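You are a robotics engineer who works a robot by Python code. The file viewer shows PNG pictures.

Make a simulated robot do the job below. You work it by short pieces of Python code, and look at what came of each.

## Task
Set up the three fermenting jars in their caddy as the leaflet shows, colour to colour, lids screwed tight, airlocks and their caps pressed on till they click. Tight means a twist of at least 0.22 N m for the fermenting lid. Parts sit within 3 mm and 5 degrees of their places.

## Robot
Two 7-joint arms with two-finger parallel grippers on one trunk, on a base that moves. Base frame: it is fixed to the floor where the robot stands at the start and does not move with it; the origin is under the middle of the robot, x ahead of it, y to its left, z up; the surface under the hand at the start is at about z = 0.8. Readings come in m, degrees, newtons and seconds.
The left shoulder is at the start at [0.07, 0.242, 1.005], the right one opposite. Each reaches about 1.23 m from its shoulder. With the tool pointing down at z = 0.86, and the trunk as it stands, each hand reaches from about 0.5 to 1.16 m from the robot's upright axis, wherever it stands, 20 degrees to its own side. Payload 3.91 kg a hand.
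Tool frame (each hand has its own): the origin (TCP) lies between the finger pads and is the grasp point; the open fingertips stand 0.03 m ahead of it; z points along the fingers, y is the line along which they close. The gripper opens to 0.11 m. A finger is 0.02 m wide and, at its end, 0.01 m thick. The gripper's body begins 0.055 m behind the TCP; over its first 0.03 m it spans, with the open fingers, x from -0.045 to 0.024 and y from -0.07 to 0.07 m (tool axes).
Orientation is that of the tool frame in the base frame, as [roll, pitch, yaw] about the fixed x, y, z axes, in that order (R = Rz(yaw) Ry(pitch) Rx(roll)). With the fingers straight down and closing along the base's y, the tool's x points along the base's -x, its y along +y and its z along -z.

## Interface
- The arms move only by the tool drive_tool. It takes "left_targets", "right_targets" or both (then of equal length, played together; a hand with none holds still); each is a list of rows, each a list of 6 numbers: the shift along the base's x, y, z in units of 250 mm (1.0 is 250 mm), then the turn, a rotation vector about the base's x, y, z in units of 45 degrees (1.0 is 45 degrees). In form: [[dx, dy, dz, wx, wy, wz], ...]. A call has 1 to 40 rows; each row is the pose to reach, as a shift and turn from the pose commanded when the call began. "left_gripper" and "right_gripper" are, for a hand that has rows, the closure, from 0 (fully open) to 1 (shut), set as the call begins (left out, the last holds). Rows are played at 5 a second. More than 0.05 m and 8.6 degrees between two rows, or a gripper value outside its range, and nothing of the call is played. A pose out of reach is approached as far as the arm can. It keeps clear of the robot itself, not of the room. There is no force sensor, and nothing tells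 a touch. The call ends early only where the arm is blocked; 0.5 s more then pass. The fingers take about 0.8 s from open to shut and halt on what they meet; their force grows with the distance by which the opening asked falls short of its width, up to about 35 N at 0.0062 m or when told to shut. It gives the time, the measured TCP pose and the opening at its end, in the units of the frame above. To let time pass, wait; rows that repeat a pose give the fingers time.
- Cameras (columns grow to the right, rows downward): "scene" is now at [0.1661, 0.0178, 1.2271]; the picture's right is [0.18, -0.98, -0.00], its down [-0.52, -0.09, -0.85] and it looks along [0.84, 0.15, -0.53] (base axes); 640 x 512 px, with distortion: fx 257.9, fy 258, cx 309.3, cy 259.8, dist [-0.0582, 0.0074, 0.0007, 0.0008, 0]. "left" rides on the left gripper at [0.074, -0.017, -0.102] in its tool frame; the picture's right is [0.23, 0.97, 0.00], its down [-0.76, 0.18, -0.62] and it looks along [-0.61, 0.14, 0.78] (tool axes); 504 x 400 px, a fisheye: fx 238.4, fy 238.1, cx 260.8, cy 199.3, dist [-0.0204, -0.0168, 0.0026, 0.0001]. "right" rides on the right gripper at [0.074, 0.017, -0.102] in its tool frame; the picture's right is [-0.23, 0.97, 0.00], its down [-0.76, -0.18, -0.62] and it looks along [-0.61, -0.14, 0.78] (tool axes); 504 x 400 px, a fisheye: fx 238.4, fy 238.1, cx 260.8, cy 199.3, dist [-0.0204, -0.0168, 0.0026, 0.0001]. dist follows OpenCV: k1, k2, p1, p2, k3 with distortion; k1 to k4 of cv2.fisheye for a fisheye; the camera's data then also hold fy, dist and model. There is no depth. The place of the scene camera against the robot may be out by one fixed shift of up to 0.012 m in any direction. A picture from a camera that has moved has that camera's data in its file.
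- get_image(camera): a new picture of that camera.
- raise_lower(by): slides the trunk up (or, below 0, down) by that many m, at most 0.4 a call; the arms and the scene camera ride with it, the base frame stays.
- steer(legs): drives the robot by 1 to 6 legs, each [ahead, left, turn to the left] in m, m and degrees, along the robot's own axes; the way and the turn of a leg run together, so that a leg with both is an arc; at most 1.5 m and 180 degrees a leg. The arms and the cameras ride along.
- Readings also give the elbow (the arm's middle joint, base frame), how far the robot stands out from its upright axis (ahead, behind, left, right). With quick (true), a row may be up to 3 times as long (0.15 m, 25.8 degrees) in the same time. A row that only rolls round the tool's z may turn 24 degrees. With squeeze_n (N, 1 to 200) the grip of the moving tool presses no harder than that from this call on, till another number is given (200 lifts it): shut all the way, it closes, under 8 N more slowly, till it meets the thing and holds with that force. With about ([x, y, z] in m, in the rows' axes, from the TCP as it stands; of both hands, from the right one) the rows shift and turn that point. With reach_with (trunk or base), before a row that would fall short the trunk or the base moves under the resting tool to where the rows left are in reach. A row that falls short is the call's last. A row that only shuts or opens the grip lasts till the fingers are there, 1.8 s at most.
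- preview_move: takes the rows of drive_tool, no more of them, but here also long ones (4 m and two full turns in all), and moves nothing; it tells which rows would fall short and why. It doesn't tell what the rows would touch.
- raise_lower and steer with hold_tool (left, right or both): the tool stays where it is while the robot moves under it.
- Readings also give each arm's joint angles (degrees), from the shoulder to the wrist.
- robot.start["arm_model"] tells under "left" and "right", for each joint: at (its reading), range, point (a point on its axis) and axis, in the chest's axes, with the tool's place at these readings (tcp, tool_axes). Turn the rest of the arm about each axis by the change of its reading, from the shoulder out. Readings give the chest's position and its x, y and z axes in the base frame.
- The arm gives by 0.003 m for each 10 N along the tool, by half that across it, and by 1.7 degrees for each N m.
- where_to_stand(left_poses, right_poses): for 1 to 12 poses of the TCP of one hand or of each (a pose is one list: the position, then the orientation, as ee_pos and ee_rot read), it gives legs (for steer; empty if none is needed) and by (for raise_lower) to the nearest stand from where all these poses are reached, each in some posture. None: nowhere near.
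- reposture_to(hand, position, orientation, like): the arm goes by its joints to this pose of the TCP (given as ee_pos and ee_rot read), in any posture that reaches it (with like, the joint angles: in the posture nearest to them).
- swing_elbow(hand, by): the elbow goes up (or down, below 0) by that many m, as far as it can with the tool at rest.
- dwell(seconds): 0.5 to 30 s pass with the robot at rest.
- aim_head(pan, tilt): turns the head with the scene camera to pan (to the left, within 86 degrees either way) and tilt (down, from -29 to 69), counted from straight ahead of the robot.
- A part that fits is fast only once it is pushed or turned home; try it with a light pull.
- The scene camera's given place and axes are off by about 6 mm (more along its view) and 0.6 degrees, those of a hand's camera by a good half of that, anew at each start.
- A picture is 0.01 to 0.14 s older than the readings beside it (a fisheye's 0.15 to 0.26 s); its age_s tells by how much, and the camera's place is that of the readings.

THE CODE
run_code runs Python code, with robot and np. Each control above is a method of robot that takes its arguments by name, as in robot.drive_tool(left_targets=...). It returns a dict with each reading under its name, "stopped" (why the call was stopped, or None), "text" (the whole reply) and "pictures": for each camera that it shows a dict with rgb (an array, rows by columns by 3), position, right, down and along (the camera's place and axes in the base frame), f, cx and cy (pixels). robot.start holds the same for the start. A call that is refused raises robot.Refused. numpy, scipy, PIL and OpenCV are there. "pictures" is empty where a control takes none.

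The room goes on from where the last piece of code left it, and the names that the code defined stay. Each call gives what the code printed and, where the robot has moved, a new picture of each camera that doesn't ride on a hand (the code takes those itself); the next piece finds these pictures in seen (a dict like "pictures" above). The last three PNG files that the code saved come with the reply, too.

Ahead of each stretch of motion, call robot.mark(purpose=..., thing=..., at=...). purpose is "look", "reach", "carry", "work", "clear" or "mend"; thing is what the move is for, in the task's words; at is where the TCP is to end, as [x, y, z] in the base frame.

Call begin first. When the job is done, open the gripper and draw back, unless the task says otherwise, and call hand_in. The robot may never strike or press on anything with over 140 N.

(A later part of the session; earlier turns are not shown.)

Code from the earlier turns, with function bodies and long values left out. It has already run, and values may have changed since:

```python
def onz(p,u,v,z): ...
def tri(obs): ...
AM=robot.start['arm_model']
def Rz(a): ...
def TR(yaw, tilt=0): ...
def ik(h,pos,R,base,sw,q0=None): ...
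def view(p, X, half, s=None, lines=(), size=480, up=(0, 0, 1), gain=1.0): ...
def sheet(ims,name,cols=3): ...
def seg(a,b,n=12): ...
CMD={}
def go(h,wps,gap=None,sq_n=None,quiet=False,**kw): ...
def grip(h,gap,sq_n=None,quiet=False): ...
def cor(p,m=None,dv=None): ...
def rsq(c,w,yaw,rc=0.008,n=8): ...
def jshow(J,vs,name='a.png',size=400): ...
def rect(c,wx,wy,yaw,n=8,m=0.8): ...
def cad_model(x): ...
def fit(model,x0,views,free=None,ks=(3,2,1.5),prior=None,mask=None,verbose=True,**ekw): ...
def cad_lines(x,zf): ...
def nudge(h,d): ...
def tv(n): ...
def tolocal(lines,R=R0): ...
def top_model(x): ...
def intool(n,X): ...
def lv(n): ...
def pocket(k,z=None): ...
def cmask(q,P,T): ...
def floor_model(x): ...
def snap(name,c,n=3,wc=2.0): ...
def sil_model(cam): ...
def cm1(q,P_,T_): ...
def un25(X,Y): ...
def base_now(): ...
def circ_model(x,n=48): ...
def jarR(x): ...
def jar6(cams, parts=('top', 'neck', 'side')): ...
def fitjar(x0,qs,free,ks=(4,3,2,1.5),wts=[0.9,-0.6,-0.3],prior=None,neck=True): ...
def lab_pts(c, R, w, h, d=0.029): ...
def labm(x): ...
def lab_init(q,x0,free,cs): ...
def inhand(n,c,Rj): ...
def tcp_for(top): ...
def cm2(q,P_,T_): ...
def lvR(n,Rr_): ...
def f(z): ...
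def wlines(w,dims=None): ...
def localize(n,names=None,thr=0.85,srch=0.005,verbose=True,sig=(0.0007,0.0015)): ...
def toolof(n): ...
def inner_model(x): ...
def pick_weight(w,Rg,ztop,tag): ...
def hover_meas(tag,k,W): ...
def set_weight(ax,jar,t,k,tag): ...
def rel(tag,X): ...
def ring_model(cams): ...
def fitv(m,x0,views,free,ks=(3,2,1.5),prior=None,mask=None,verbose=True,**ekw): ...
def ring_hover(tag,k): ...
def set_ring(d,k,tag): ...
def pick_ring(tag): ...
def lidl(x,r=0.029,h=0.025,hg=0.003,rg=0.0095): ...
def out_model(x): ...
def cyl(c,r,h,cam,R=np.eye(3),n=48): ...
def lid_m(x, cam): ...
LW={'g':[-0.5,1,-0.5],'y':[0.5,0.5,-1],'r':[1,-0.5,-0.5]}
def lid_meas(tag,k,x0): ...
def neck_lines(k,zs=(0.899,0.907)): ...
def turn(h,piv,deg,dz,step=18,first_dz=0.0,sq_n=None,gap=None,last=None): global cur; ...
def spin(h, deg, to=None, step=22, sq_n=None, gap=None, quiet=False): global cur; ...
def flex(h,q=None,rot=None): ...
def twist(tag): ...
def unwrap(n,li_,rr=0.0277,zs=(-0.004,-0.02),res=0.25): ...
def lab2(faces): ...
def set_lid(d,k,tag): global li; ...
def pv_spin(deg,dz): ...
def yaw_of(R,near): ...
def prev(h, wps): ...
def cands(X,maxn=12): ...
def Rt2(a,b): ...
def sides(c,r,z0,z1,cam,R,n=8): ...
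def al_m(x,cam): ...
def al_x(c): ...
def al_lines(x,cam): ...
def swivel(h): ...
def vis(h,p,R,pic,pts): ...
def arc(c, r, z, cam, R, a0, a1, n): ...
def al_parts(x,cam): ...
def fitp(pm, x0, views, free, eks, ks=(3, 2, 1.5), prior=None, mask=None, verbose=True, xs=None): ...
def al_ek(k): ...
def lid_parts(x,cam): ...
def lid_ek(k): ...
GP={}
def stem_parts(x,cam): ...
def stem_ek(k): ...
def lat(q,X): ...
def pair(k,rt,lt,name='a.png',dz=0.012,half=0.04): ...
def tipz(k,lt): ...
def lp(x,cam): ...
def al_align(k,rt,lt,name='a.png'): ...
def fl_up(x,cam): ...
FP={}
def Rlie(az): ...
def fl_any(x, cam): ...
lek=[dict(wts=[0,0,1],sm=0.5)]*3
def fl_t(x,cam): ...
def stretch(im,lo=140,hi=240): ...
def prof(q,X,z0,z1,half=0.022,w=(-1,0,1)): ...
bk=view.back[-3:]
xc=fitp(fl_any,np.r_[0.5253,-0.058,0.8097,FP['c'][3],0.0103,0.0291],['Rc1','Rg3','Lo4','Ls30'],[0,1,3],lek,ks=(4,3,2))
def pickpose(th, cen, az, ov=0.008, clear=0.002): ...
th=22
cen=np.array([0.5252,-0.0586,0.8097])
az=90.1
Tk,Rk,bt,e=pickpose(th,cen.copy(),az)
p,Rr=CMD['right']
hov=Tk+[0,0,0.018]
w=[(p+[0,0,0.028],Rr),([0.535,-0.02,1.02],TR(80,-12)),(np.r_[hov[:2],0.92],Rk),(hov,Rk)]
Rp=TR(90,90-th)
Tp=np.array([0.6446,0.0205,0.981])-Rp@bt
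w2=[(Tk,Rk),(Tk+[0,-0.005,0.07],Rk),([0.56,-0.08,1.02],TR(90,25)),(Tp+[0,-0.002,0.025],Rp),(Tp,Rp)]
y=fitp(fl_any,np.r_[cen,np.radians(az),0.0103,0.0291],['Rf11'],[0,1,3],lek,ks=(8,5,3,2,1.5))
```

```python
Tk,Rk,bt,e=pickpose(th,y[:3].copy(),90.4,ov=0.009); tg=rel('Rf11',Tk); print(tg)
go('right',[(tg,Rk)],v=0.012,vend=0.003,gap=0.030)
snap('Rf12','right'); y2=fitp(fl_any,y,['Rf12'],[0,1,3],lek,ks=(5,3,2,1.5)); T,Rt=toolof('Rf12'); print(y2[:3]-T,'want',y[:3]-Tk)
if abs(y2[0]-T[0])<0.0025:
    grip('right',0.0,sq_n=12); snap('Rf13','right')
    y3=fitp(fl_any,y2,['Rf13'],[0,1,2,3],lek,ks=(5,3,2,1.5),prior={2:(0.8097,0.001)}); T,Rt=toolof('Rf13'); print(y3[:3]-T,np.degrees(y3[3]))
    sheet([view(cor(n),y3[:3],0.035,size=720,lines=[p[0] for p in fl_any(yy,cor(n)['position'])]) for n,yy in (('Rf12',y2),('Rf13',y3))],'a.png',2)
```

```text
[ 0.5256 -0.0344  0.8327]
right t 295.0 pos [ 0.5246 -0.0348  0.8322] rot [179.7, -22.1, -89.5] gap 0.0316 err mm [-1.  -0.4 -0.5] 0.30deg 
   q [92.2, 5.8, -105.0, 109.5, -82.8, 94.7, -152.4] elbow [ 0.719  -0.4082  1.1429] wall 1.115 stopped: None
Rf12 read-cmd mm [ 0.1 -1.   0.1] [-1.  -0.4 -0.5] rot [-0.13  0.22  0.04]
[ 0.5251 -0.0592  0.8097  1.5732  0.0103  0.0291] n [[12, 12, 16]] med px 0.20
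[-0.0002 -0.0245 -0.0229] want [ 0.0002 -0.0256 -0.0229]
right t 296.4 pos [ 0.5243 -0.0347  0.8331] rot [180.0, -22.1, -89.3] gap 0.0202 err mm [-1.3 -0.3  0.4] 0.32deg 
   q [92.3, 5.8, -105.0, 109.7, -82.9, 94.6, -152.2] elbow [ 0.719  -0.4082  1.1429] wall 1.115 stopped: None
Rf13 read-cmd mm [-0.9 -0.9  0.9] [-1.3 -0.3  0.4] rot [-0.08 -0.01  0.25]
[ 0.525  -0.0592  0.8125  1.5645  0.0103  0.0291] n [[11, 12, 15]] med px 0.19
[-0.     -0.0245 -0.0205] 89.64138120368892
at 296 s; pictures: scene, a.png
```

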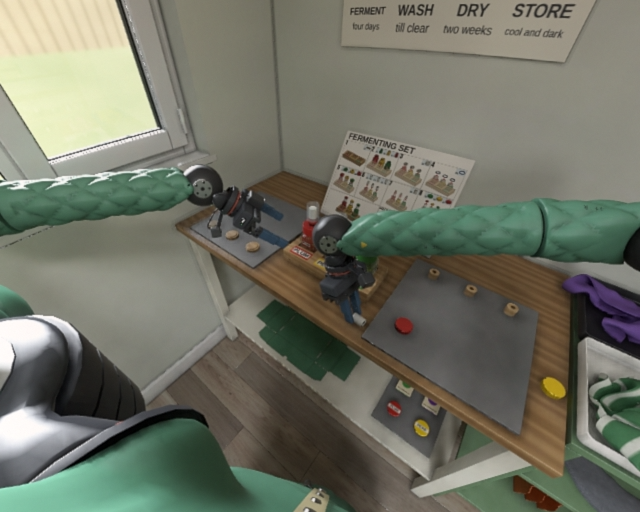

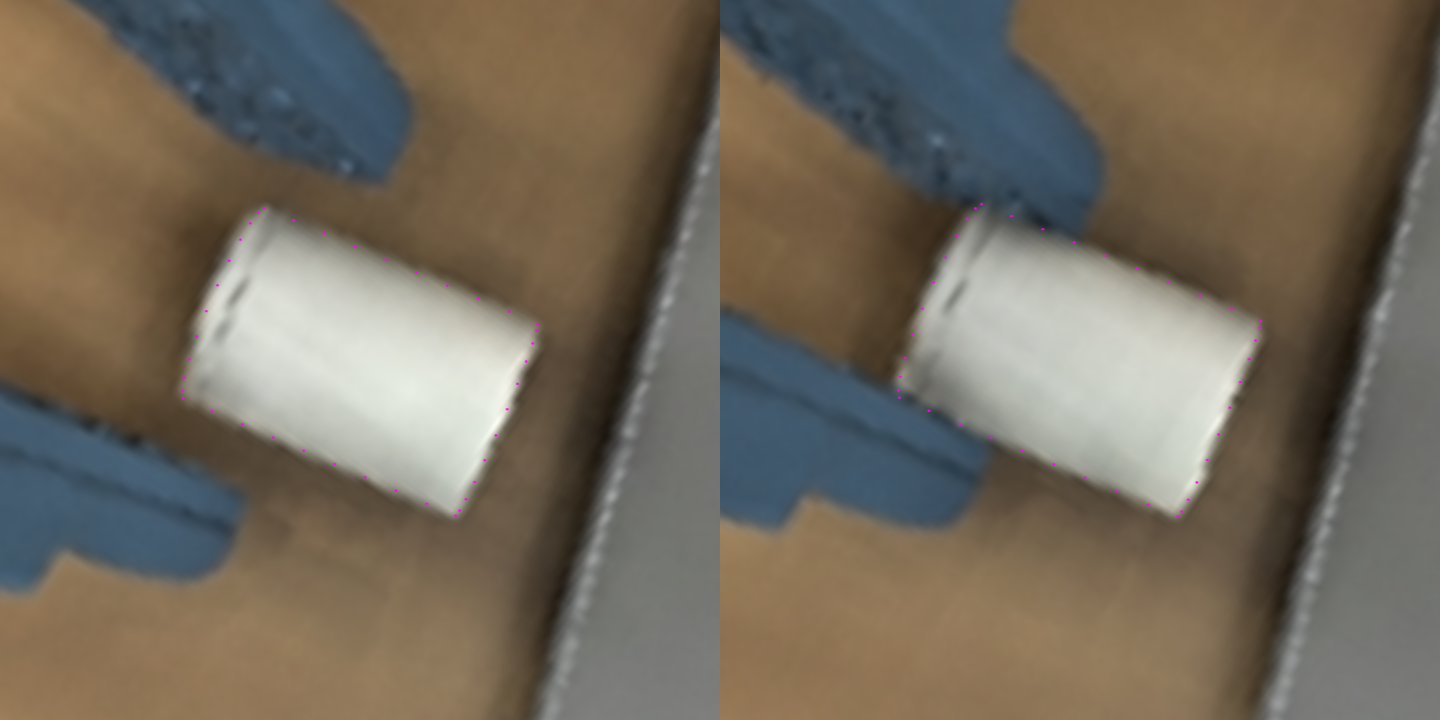

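```python
p0,Rk=CMD['right']; bt=Rk.T@np.array([0,-0.0245-0.01455,-0.0225]); print(bt)
Rp=TR(83,90-th); Tp=np.array([0.6450,0.0208,0.980])-Rp@bt; print(Tp)
w2=[(p0+[0,-0.004,0.07],Rk),([0.555,-0.085,1.02],TR(87,28)),(Tp+[0,-0.002,0.024],Rp),(Tp,Rp)]
if prev('right',w2):
    robot.mark(purpose='carry',thing='white float',at=[float(Tp[0]),float(Tp[1]),float(Tp[2]-0.022)])
    go('right',w2,v=0.04,blend=[0.04,0.06,0.02],vend=0.003,dend=0.002)
    snap('Rf14','right'); snap('Ls32','left'); localize('Ls32',['cl','lf','b1'],sig=(0.0015,0.002),verbose=False)
    v=view(cor('Ls32'),GP['g'][:3]+[0,0,0.065],0.035,size=600)
    sheet([view(cor('Rf14'),[0.645,0.021,0.975],0.035,size=600),v,stretch(v,160,240)],'a.png',3)
```

```text
[0.0278 0.0003 0.0355]
[ 0.6425 -0.0016  1.019 ]
every row is in reach
right t 300.4 pos [ 0.6433 -0.0015  1.0181] rot [-179.5, 68.0, -96.5] gap 0.0202 err mm [ 0.8  0.1 -0.9] 0.19deg 
   q [74.4, 32.9, -77.6, 124.6, -132.5, 38.6, -144.6] elbow [ 0.7057 -0.6643  1.0116] wall 1.367 stopped: None
Rf14 read-cmd mm [ 1.8  0.6 -1.3] [ 0.8  0.1 -0.9] rot [-0.04 -0.16  0.  ]
Ls32 read-cmd mm [-0.7 -0.1 -0.5] [ 0.6 -0.7  1. ] rot [-0.24  0.08  0.22]
at 300 s; pictures: scene, a.png
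```

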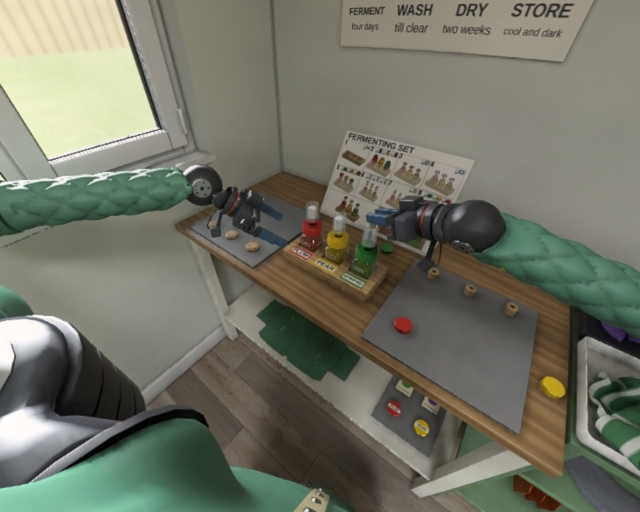

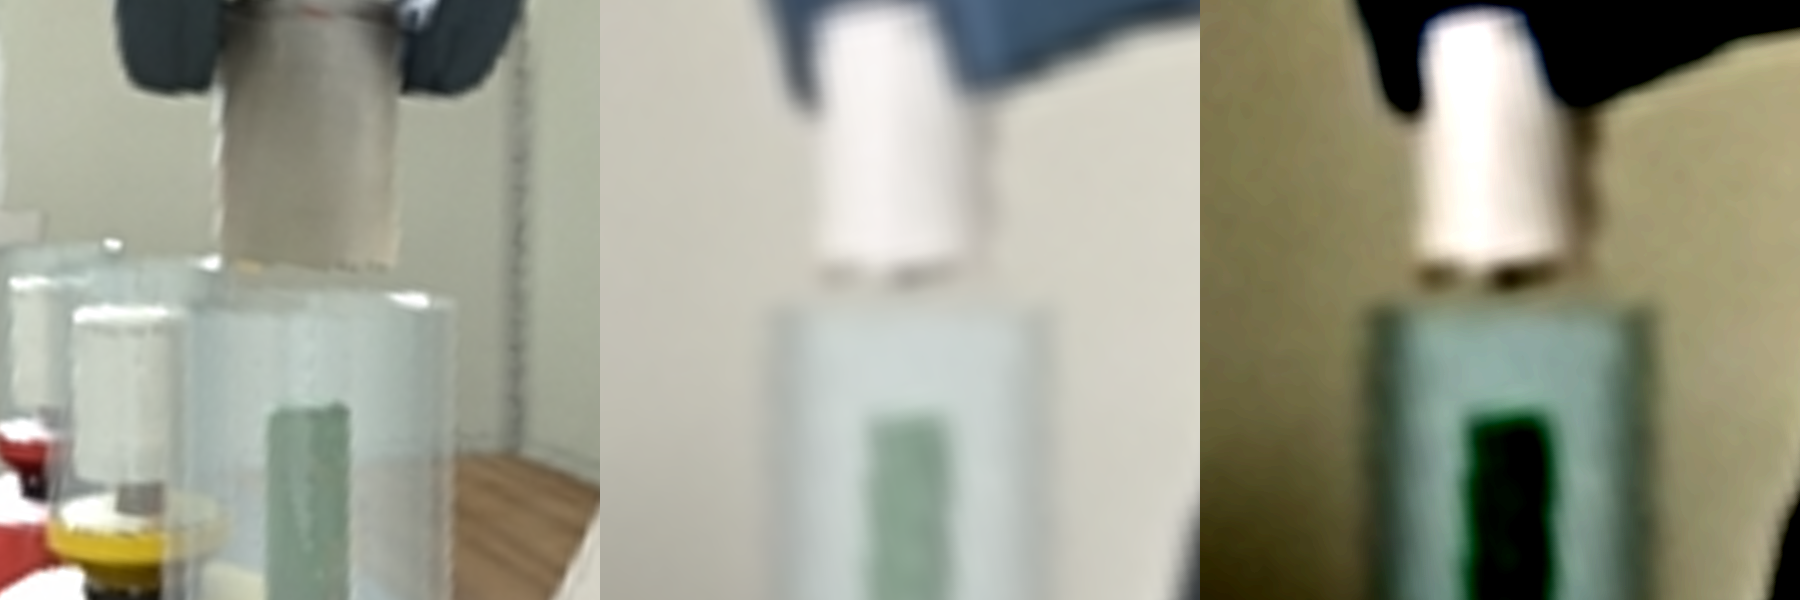

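```python
p,Rr=CMD['right']
go('right',[(p+[0,0,-0.0218],Rr)],v=0.006,vend=0.002,dend=0.002)
snap('Rf15','right'); snap('Ls33','left'); localize('Ls33',['cl','lf','b1'],sig=(0.0015,0.002),verbose=False)
v=view(cor('Ls33'),GP['g'][:3]+[0,0,0.055],0.035,size=600)
sheet([view(cor('Rf15'),[0.645,0.021,0.965],0.035,size=600),v,stretch(v,160,240)],'a.png',3)
```

```text
right t 301.7 pos [ 0.6429 -0.0013  0.9971] rot [-179.5, 68.0, -96.5] gap 0.0202 err mm [ 0.4  0.3 -0.1] 0.19deg 
   q [72.4, 32.9, -78.2, 124.5, -134.6, 37.9, -144.7] elbow [ 0.6992 -0.6683  0.9969] wall 1.371 stopped: None
Rf15 read-cmd mm [ 1.6  0.4 -0.4] [ 0.4  0.3 -0.1] rot [-0.06 -0.18 -0.01]
Ls33 read-cmd mm [-0.5 -0.1 -0.6] [ 0.7 -0.7  0.9] rot [-0.27  0.1   0.18]
at 302 s; pictures: scene, a.png
```

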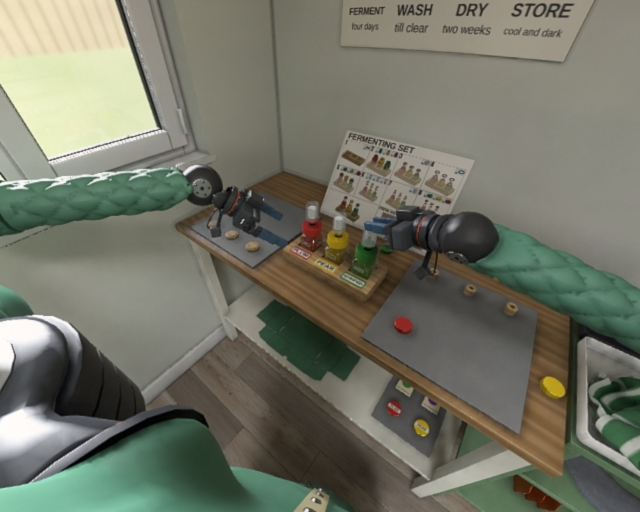

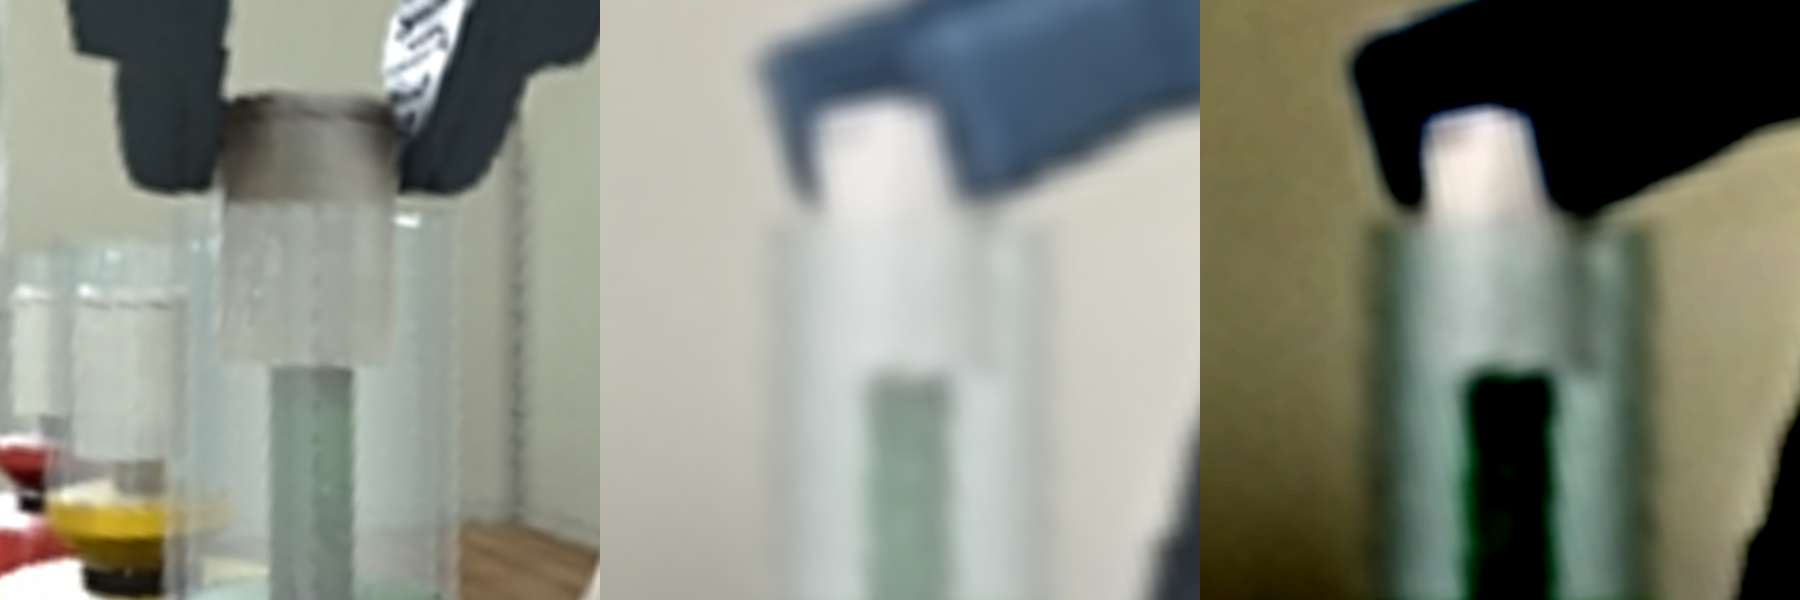

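```python
robot.mark(purpose='clear',thing='white float',at=[float(v) for v in CMD['right'][0]])
grip('right',0.034)
snap('Rf16','right'); snap('Ls34','left'); localize('Ls34',['cl','lf','b1'],sig=(0.0015,0.002),verbose=False)
v=view(cor('Ls34'),GP['g'][:3]+[0,0,0.042],0.035,size=600)
sheet([view(cor('Rf16'),[0.645,0.021,0.952],0.035,size=600),v,stretch(v,160,240)],'a.png',3)
CP={'r':[0.584,-0.145,0.813],'y':[0.673,-0.443,0.805],'g':[0.806,0.046,0.805]}
for k in CP: print(k,[(c[1],round(float(c[0]),2)) for c in cands(CP[k],22)])
sheet([view(cor(n),CP['r'],0.03,size=400) for n in ('Rf1','Rf2','Rf7','Rc3','Rf11','Rf13','Ls30','Lh20')],'b.png',4)
```

```text
right t 302.3 pos [ 0.6412 -0.0004  0.9972] rot [-179.6, 67.9, -96.6] gap 0.0343 err mm [-1.3  1.2 -0. ] 0.18deg 
   q [72.4, 32.8, -78.3, 124.4, -134.6, 38.0, -144.8] elbow [ 0.7026 -0.6676  0.9942] wall 1.370 stopped: None
Rf16 read-cmd mm [ 1.8  0.9 -1. ] [-1.3  1.2 -0. ] rot [-0.14 -0.13 -0.01]
Ls34 read-cmd mm [-0.5 -0.1 -0.6] [ 0.7 -0.6  0.9] rot [-0.27  0.1   0.19]
r [('Rf2', 0.16), ('Rc3', 0.16), ('Rc2', 0.16), ('Rf1', 0.17), ('Rf7', 0.18), ('Rf12', 0.18), ('Rf13', 0.18), ('Rc1', 0.18), ('Rf6', 0.19), ('Rf11', 0.2), ('Lg6', 0.21), ('Lg5', 0.22), ('Rg2', 0.24), ('Lw9b', 0.25), ('Lw9', 0.25), ('Lg4', 0.26), ('Rg12', 0.27), ('Lw8', 0.27), ('Rg1', 0.27), ('Rg13', 0.27), ('Ly5', 0.28), ('Ly4', 0.28)]
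y [('Rg2', 0.21), ('Rg1', 0.25), ('Rf7', 0.26), ('Rf6', 0.27), ('Rf1', 0.31), ('R0', 0.35), ('Rr1', 0.37), ('Rc5', 0.51), ('Rc4', 0.52), ('Rg9', 0.55), ('Lo5', 0.56), ('Lo4', 0.57), ('Rg8', 0.57), ('Rg5', 0.59), ('Rf8', 0.61), ('Lo8', 0.64), ('Lo7', 0.65), ('Lo3', 0.67), ('Lo2', 0.67), ('Lo1', 0.67), ('S5', 0.75), ('S7', 0.75)]
g [('Lo3', 0.24), ('Lo2', 0.24), ('Rg12', 0.25), ('Lo1', 0.26), ('Ry4', 0.26), ('Rg6', 0.27), ('Rg5', 0.28), ('Lg6', 0.29), ('Rr1', 0.29), ('Ly5', 0.29), ('Ry3', 0.29), ('Ly4', 0.29), ('Lg5', 0.3), ('Rf15', 0.3), ('Rf16', 0.3), ('Rg8', 0.3), ('Rg7', 0.3), ('Rg4', 0.3), ('Lo6', 0.31), ('Ry2', 0.31), ('Lo5', 0.31), ('Rr4', 0.31)]
at 302 s; pictures: scene, a.png, b.png
```

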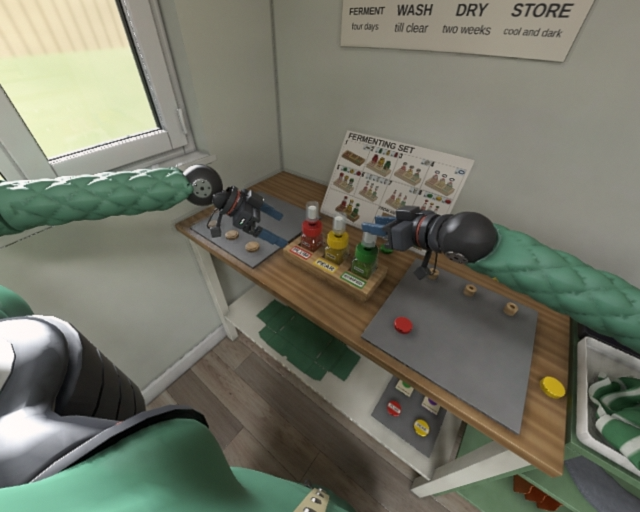

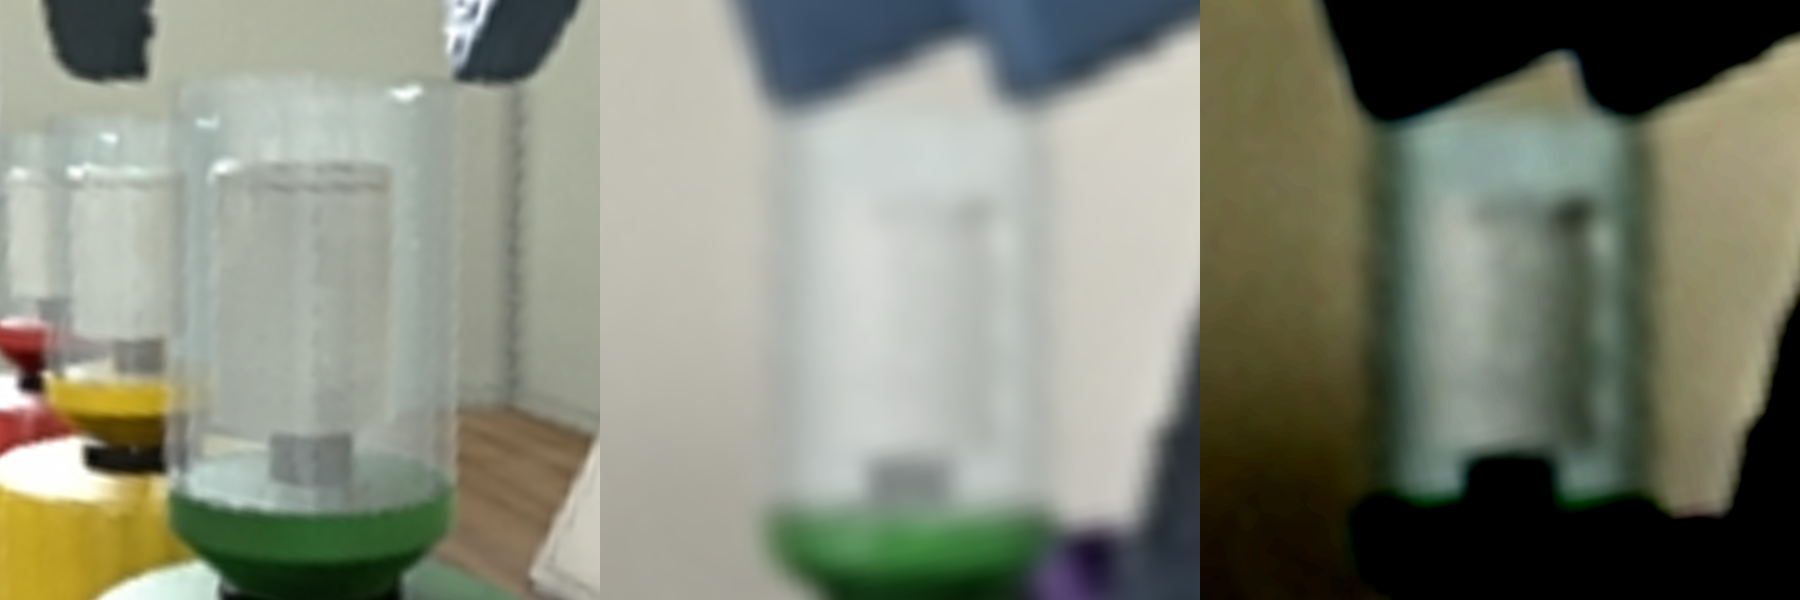

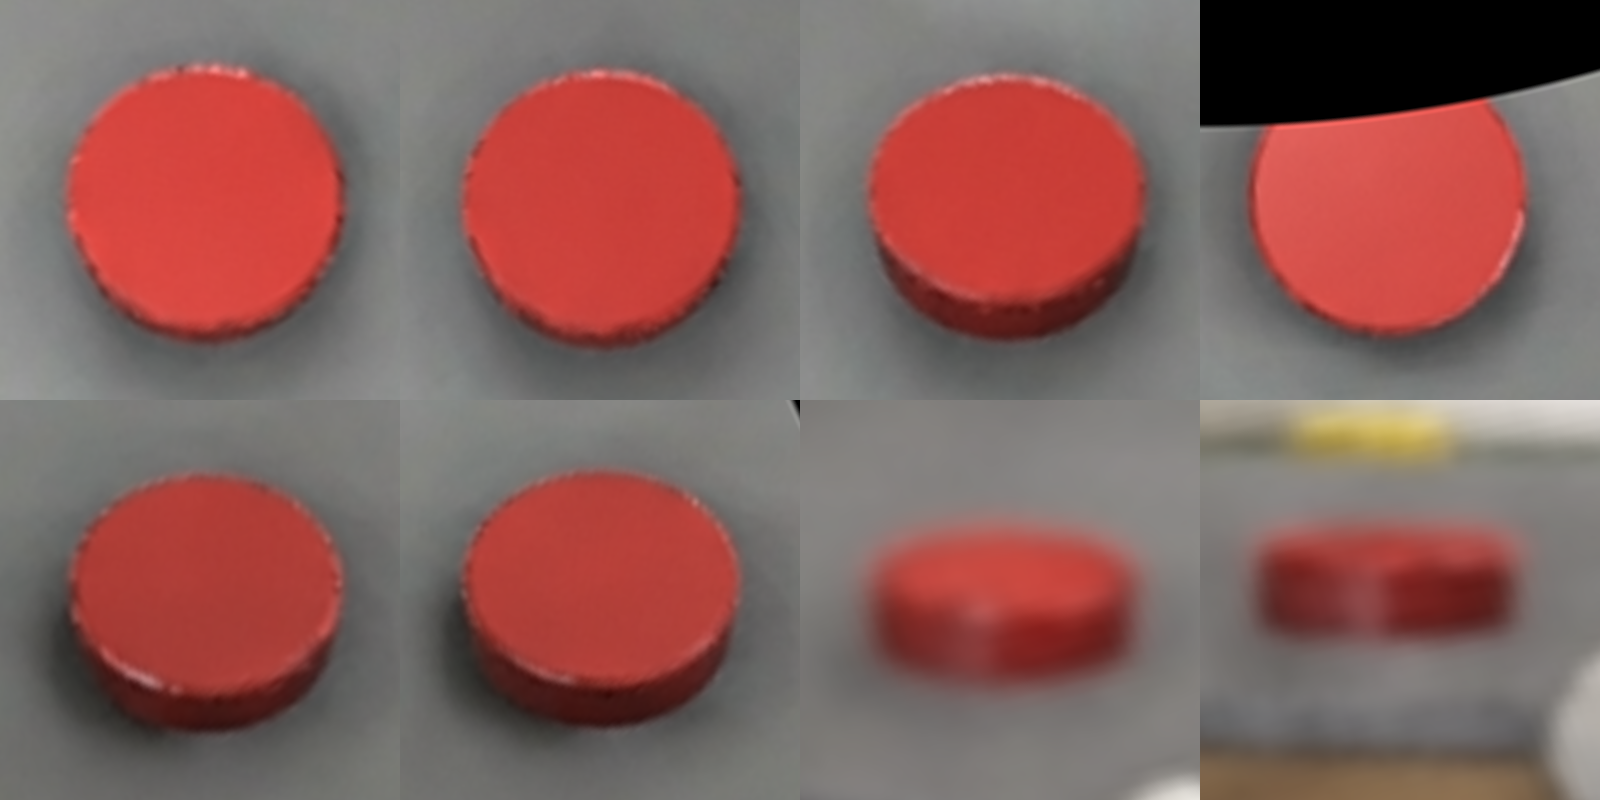

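```python
def cap_p(x,cam):
    # top centre xyz, top radius, skirt radius, height, tilt a,b
    R=Rt2(x[6],x[7]); c=np.array(x[:3])
    return (arc(c,x[3],-0.0007,cam,R,80,280,26),arc(c,x[4],-x[5],cam,R,-55,55,14))
def cap_ek(k): 
    c=dict(wts=LW[k],pol=1,sm=0.5,minc=2); return [c,c]
CX={}
for k,vs,z0 in (('r',['Rf1','Rf2','Rf7','Rf11','Rf13','Ls30'],0.8077),('y',['Rf7','Rf6','Rg1','R0','Rr1'],0.7993),('g',['Lo2','Lo1','Lw2','L0','L2','Ry3'],0.7993)):
    x=np.r_[CP[k][:2],z0+0.012,0.0203,0.0195,0.012,0,0]
    x=fitp(cap_p,x,vs,[0,1],cap_ek(k),ks=(6,4,3),verbose=False)
    x=fitp(cap_p,x,vs,[0,1,2,3,4,5] if k=='r' else [0,1,2],cap_ek(k),ks=(3,2,1.5)); CX[k]=x
    sheet([view(cor(n),x[:3]-[0,0,0.005],0.05 if k!='r' else 0.03,size=330,lines=[p[0] for p in cap_p(x,cor(n)['position'])]) for n in vs],k+'.png',6)
```

```text
[ 0.5847 -0.1457  0.8186  0.0202  0.0193  0.0122  0.      0.    ] n [[26, 13], [26, 13], [26, 14], [18, 14], [26, 14], [26, 14]] med px 0.36
[ 0.6747 -0.4455  0.8106  0.0203  0.0195  0.012   0.      0.    ] n [[0, 0], [0, 7], [26, 14], [26, 14], [0, 0]] med px 0.11
[0.8049 0.0399 0.8103 0.0203 0.0195 0.012  0.     0.    ] n [[0, 0], [0, 0], [26, 14], [26, 14], [26, 14], [26, 14]] med px 0.22
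at 302 s; pictures: r.png, y.png, g.png
```

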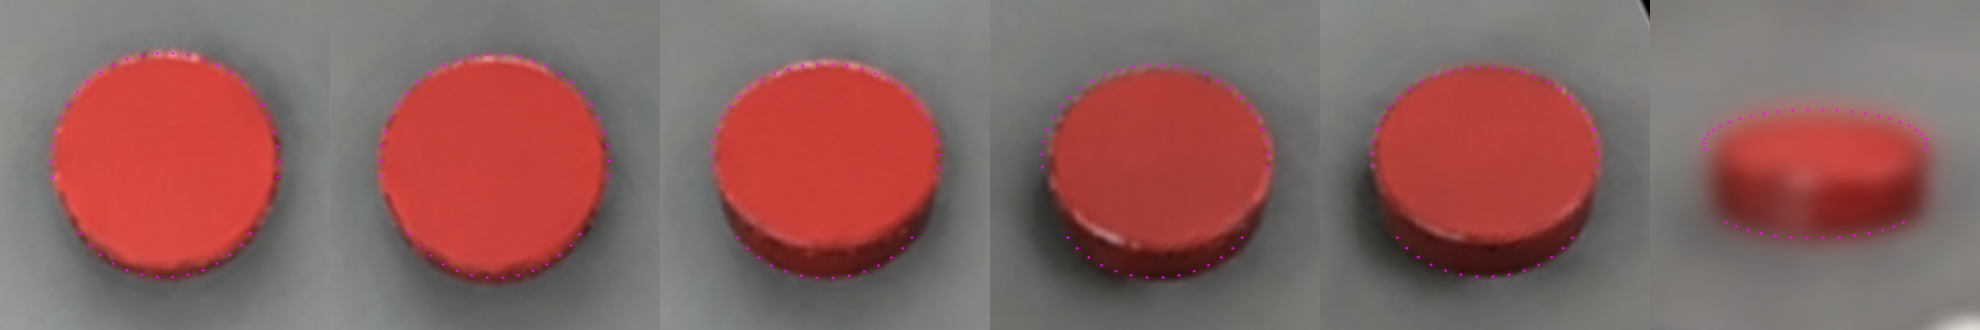

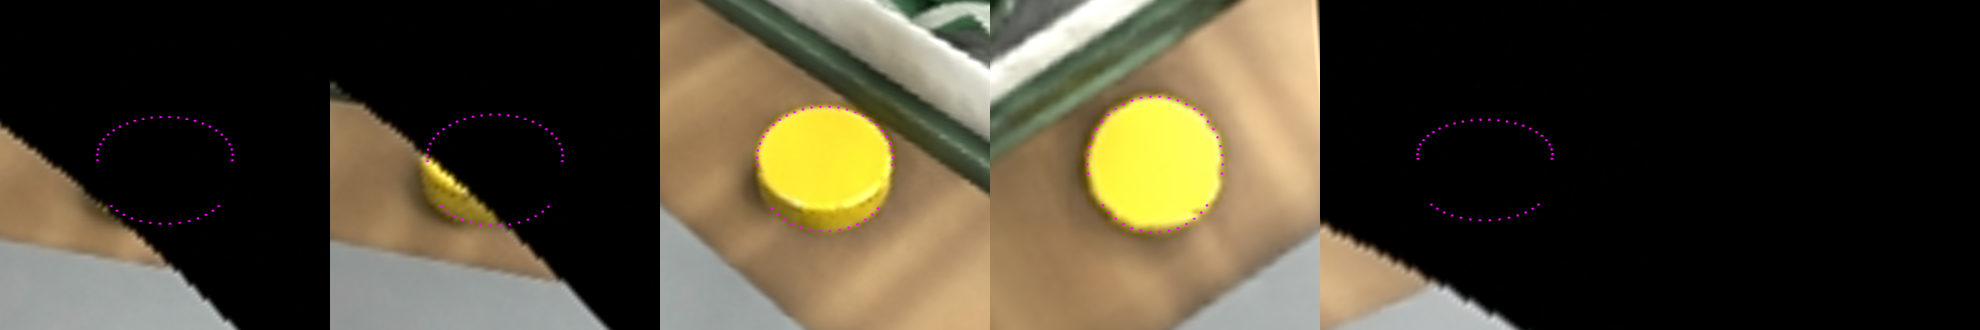

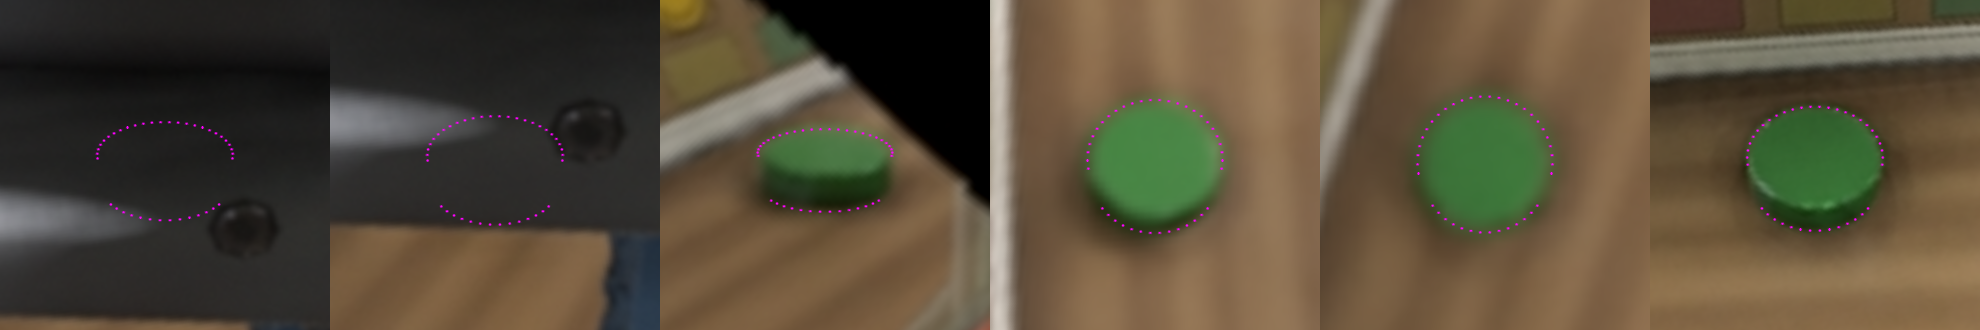

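```python
snap('S9','scene'); 
c=CX['y'][:3]
L=[(seg(c+[0,0,-0.011],c+Rz(6.9)@[0,-0.1,-0.011],11),(255,0,255))]
view.back.clear()
sheet([view(cor(n),c+[0,-0.03,0],0.12,size=600,lines=L) for n in ('Rg1','R0','Rg2','S0','S2','S9')],'a.png',3)
for yaw in (45,60,-83):
    q,er,el,s=ik('right',np.r_[c[:2],0.831],TR(yaw),base_now(),0,q0=[78,55,-85,125,-100,90,-140 if yaw>0 else -20]); print(yaw,np.round(q),er,el)
```

```text
45 [  75.   66.  -87.  131. -102.   86. -145.] 4.3582797851613444e-16 [ 0.555  -0.9294  1.0672]
60 [  75.   66.  -87.  131. -102.   86. -160.] 2.9344511007945596e-15 [ 0.555  -0.9294  1.0672]
-83 [  75.   66.  -87.  131. -102.   86.  -17.] 2.0424064910981625e-15 [ 0.555  -0.9295  1.0672]
at 302 s; pictures: a.png
```

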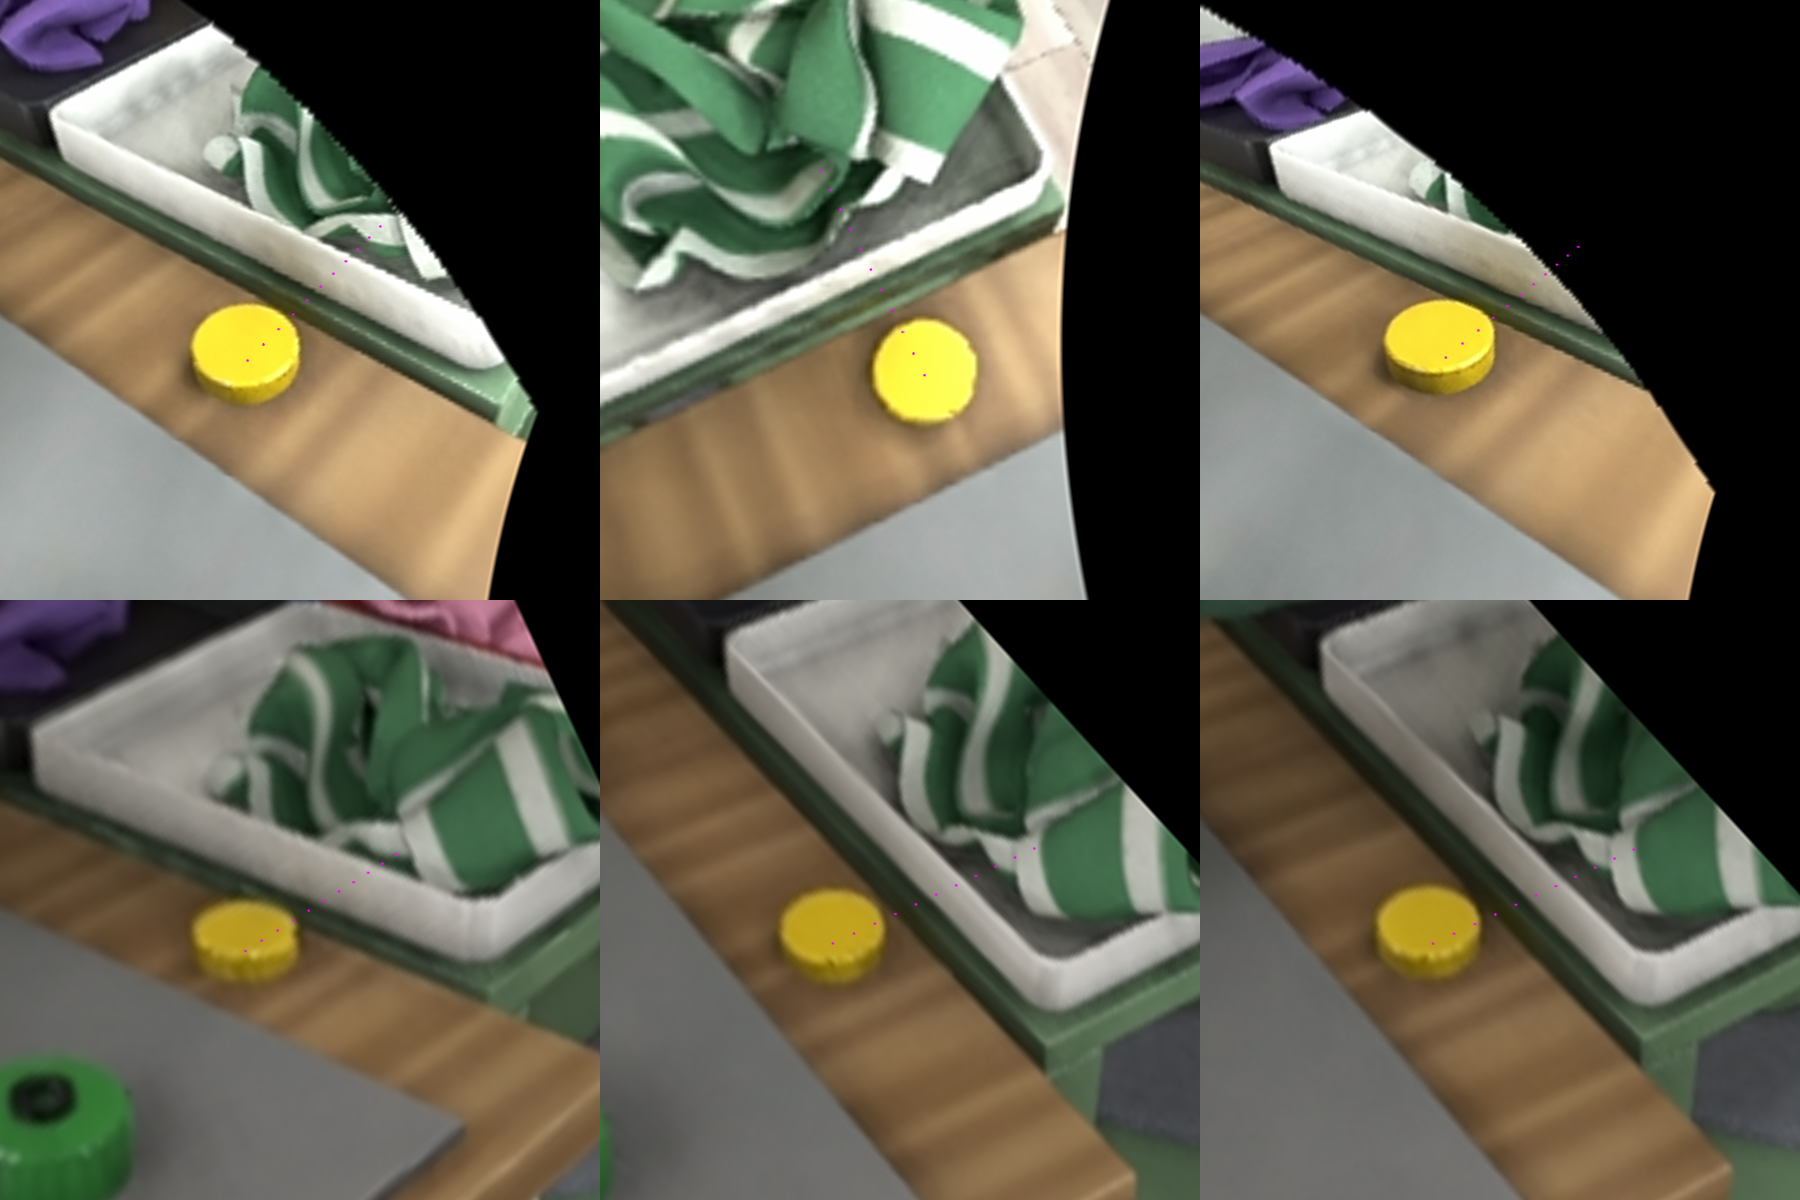

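```python
bk=view.back[:6]
A=tri([(cor('Rg1'),*bk[0](54,112)),(cor('Rg2'),*bk[2](74,150)),(cor('S0'),*bk[3](35,140)),(cor('S2'),*bk[4](129,50))]); print(A)
zr=A[0][2]
for n,b,uv in (('R0',bk[1],(270,245)),('R0',bk[1],(100,328)),('Rg1',bk[0],(330,248)),('S0',bk[3],(350,263))):
    X=onz(cor(n),*b(*uv),zr); print(n,X,'dist',(X-c)@(Rz(6.9)@[0,-1,0]))
p,Rr=CMD['right']; hov=np.r_[CX['r'][:2],0.856]
w=[(p+[-0.002,-0.02,0.022],Rr),([0.60,-0.125,0.985],TR(65,22)),(np.r_[hov[:2],0.90],TR(55)),(hov,TR(55))]
if prev('right',w):
    robot.mark(purpose='reach',thing='red airlock cap',at=[float(hov[0]),float(hov[1]),0.839])
    go('right',w,v=0.04,blend=[0.012,0.05,0.025],vend=0.004,dend=0.002,gap=0.058)
    snap('Rk1','right')
    x=fitp(cap_p,CX['r'],['Rk1'],[0,1],cap_ek('r'),ks=(6,4,2,1.5)); x2=fitp(cap_p,x,['Rk1'],[0,1,2,4,5],cap_ek('r'),ks=(2,1.5),prior={2:(0.8186,0.001),4:(0.0194,0.0003)}); print(x[:3]-toolof('Rk1')[0])
    q=cor('Rk1'); sheet([view(q,x[:3],0.05,size=720,lines=[p[0] for p in cap_p(x,q['position'])])],'a.png',1)
```

```text
(array([ 0.8367, -0.4713,  0.8288]), [0.0029, 0.0009, 0.0024, 0.0017])
R0 [ 0.68   -0.4949  0.8288] dist 0.04962629024030781
R0 [ 0.7508 -0.4845  0.8288] dist 0.0478588717497453
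Rg1 [ 0.673  -0.4913  0.8288] dist 0.045250178018581555
S0 [ 0.6589 -0.488   0.8288] dist 0.040288813397635806
every row is in reach
right t 305.6 pos [ 0.5822 -0.1468  0.8573] rot [-179.9, -0.2, -125.0] gap 0.058 err mm [-2.5 -1.1  1.3] 0.22deg 
   q [84.3, 29.2, -94.3, 124.9, -98.5, 87.0, -123.6] elbow [ 0.7236 -0.6292  1.0813] wall 1.335 stopped: None
Rk1 read-cmd mm [-1.4 -1.3  1.1] [-2.5 -1.1  1.3] rot [-0.22  0.08 -0.01]
[ 0.5831 -0.146   0.8186  0.0202  0.0193  0.0122  0.      0.    ] n [[25, 14]] med px 0.35
[ 0.586  -0.1437  0.8129  0.0202  0.02    0.0138  0.      0.    ] n [[26, 14]] med px 0.10
[-0.0006  0.0003 -0.038 ]
at 306 s; pictures: scene, a.png
```

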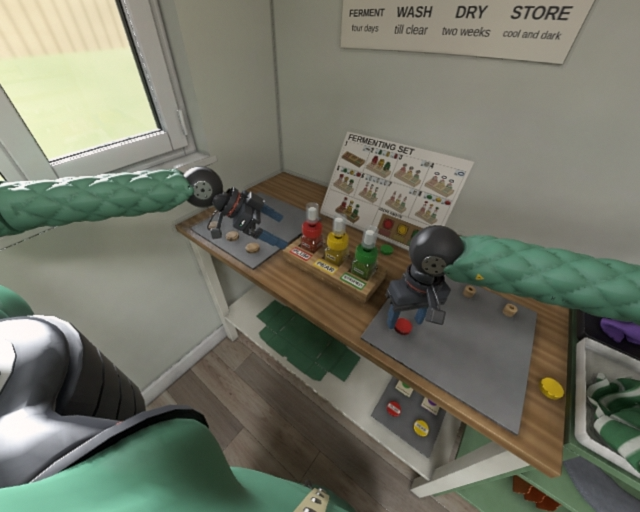

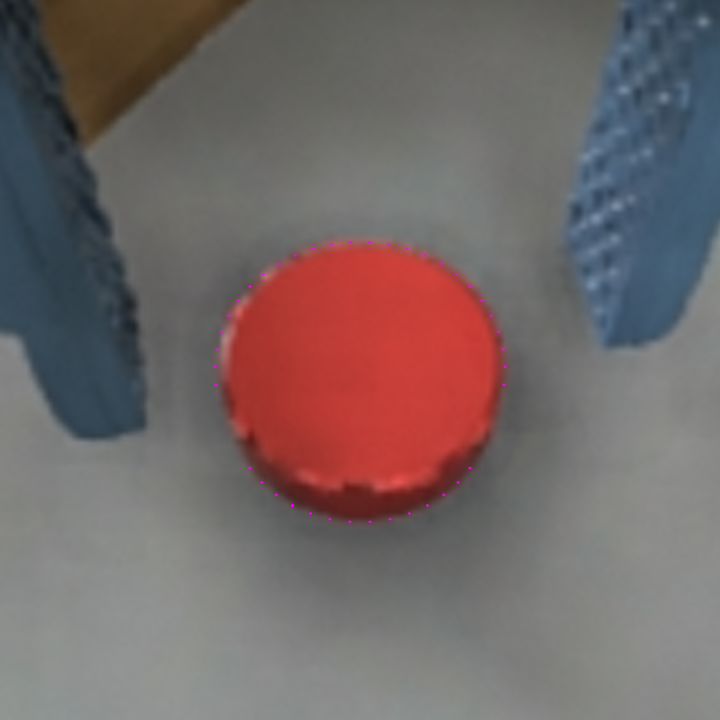

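```python
tg=rel('Rk1',[0.5843,-0.1454,0.8388]); print(tg)
go('right',[(tg,TR(55))],gap=0.050,v=0.012,vend=0.003)
grip('right',0.0,sq_n=25); snap('Rk2','right')
x=fitp(cap_p,CX['r'],['Rk2'],[0,1],cap_ek('r'),ks=(5,3,2,1.5)); x2=fitp(cap_p,x,['Rk2'],[0,1,3,4,5],cap_ek('r'),ks=(2,1.5),prior={4:(0.0194,0.0003)}); oa=x2[:3]-toolof('Rk2')[0]; print(oa)
q=cor('Rk2'); sheet([view(q,x[:3],0.035,size=600,lines=l) for l in ([],[p[0] for p in cap_p(x2,q['position'])])],'a.png',2)
```

```text
[ 0.5853 -0.1448  0.8382]
right t 306.4 pos [ 0.5844 -0.1453  0.8388] rot [-179.9, 0.1, -125.0] gap 0.0498 err mm [-0.9 -0.5  0.6] 0.14deg 
   q [83.1, 29.1, -95.4, 124.4, -100.5, 86.1, -123.8] elbow [ 0.7229 -0.6297  1.0716] wall 1.335 stopped: None
right t 307.2 pos [ 0.5845 -0.1456  0.8384] rot [-179.9, 0.0, -125.0] gap 0.0392 err mm [-0.8 -0.8  0.2] 0.10deg 
   q [83.1, 29.1, -95.4, 124.4, -100.4, 86.2, -123.8] elbow [ 0.7229 -0.6297  1.0716] wall 1.335 stopped: None
Rk2 read-cmd mm [-0.9 -1.1  0.3] [-0.8 -0.8  0.2] rot [-0.11 -0.07 -0.06]
[ 0.5844 -0.1458  0.8186  0.0202  0.0193  0.0122  0.      0.    ] n [[26, 13]] med px 0.29
[ 0.5846 -0.1456  0.8186  0.0202  0.0196  0.0126  0.      0.    ] n [[26, 14]] med px 0.10
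[-0.0002 -0.0004 -0.0197]
at 307 s; pictures: scene, a.png
```

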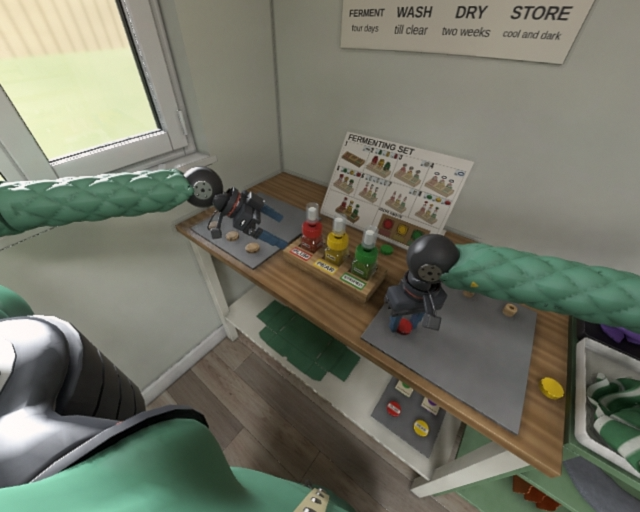

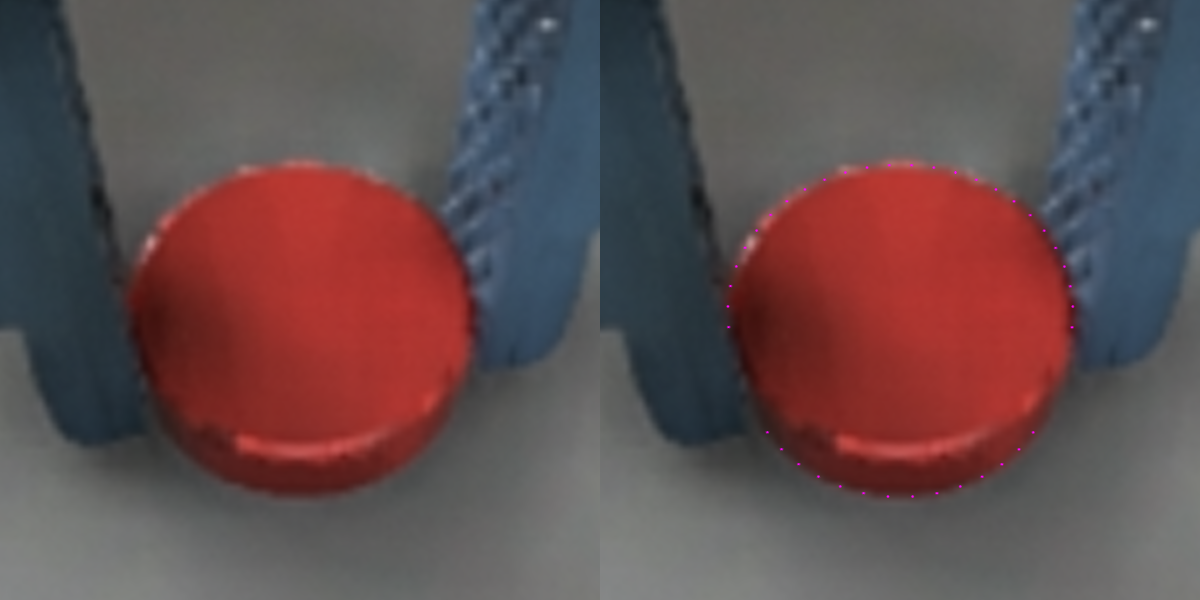

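```python
p0,Rr=CMD['right']
tg=np.array([0.6231,0.1946,1.0096])
w=[(np.r_[p0[:2]+[0.004,0.02],1.032],Rr),(np.r_[tg[:2],1.033],Rr),(tg,Rr)]
if prev('right',w):
    robot.mark(purpose='carry',thing='red airlock cap',at=[float(v) for v in tg])
    go('right',w,v=0.045,blend=[0.1,0.02],vend=0.002,dend=0.002)
    snap('Rk3','right'); snap('Ls35','left'); localize('Ls35',['cl','lf','b1'],sig=(0.0015,0.002),verbose=False)
    v=view(cor('Ls35'),GP['r'][:3]+[0,0,0.055],0.04,size=640)
    sheet([view(cor('Rk3'),[tg[0],tg[1],0.968],0.04,size=640),v,stretch(v,140,230)],'a.png',3)
```

```text
every row is in reach
right t 311.0 pos [0.6238 0.196  1.0092] rot [-179.9, 0.0, -125.0] gap 0.0392 err mm [ 0.7  1.4 -0.4] 0.10deg 
   q [94.3, -5.4, -86.9, 81.3, -86.6, 93.0, -132.8] elbow [ 0.6872 -0.308   1.1752] wall 1.011 stopped: None
Rk3 read-cmd mm [ 2.1 -0.8 -0.4] [ 0.7  1.4 -0.4] rot [-0.03 -0.12 -0.04]
Ls35 read-cmd mm [-0.7  0.3 -0.6] [ 0.6 -0.3  0.9] rot [-0.27  0.09  0.19]
at 311 s; pictures: scene, a.png
```

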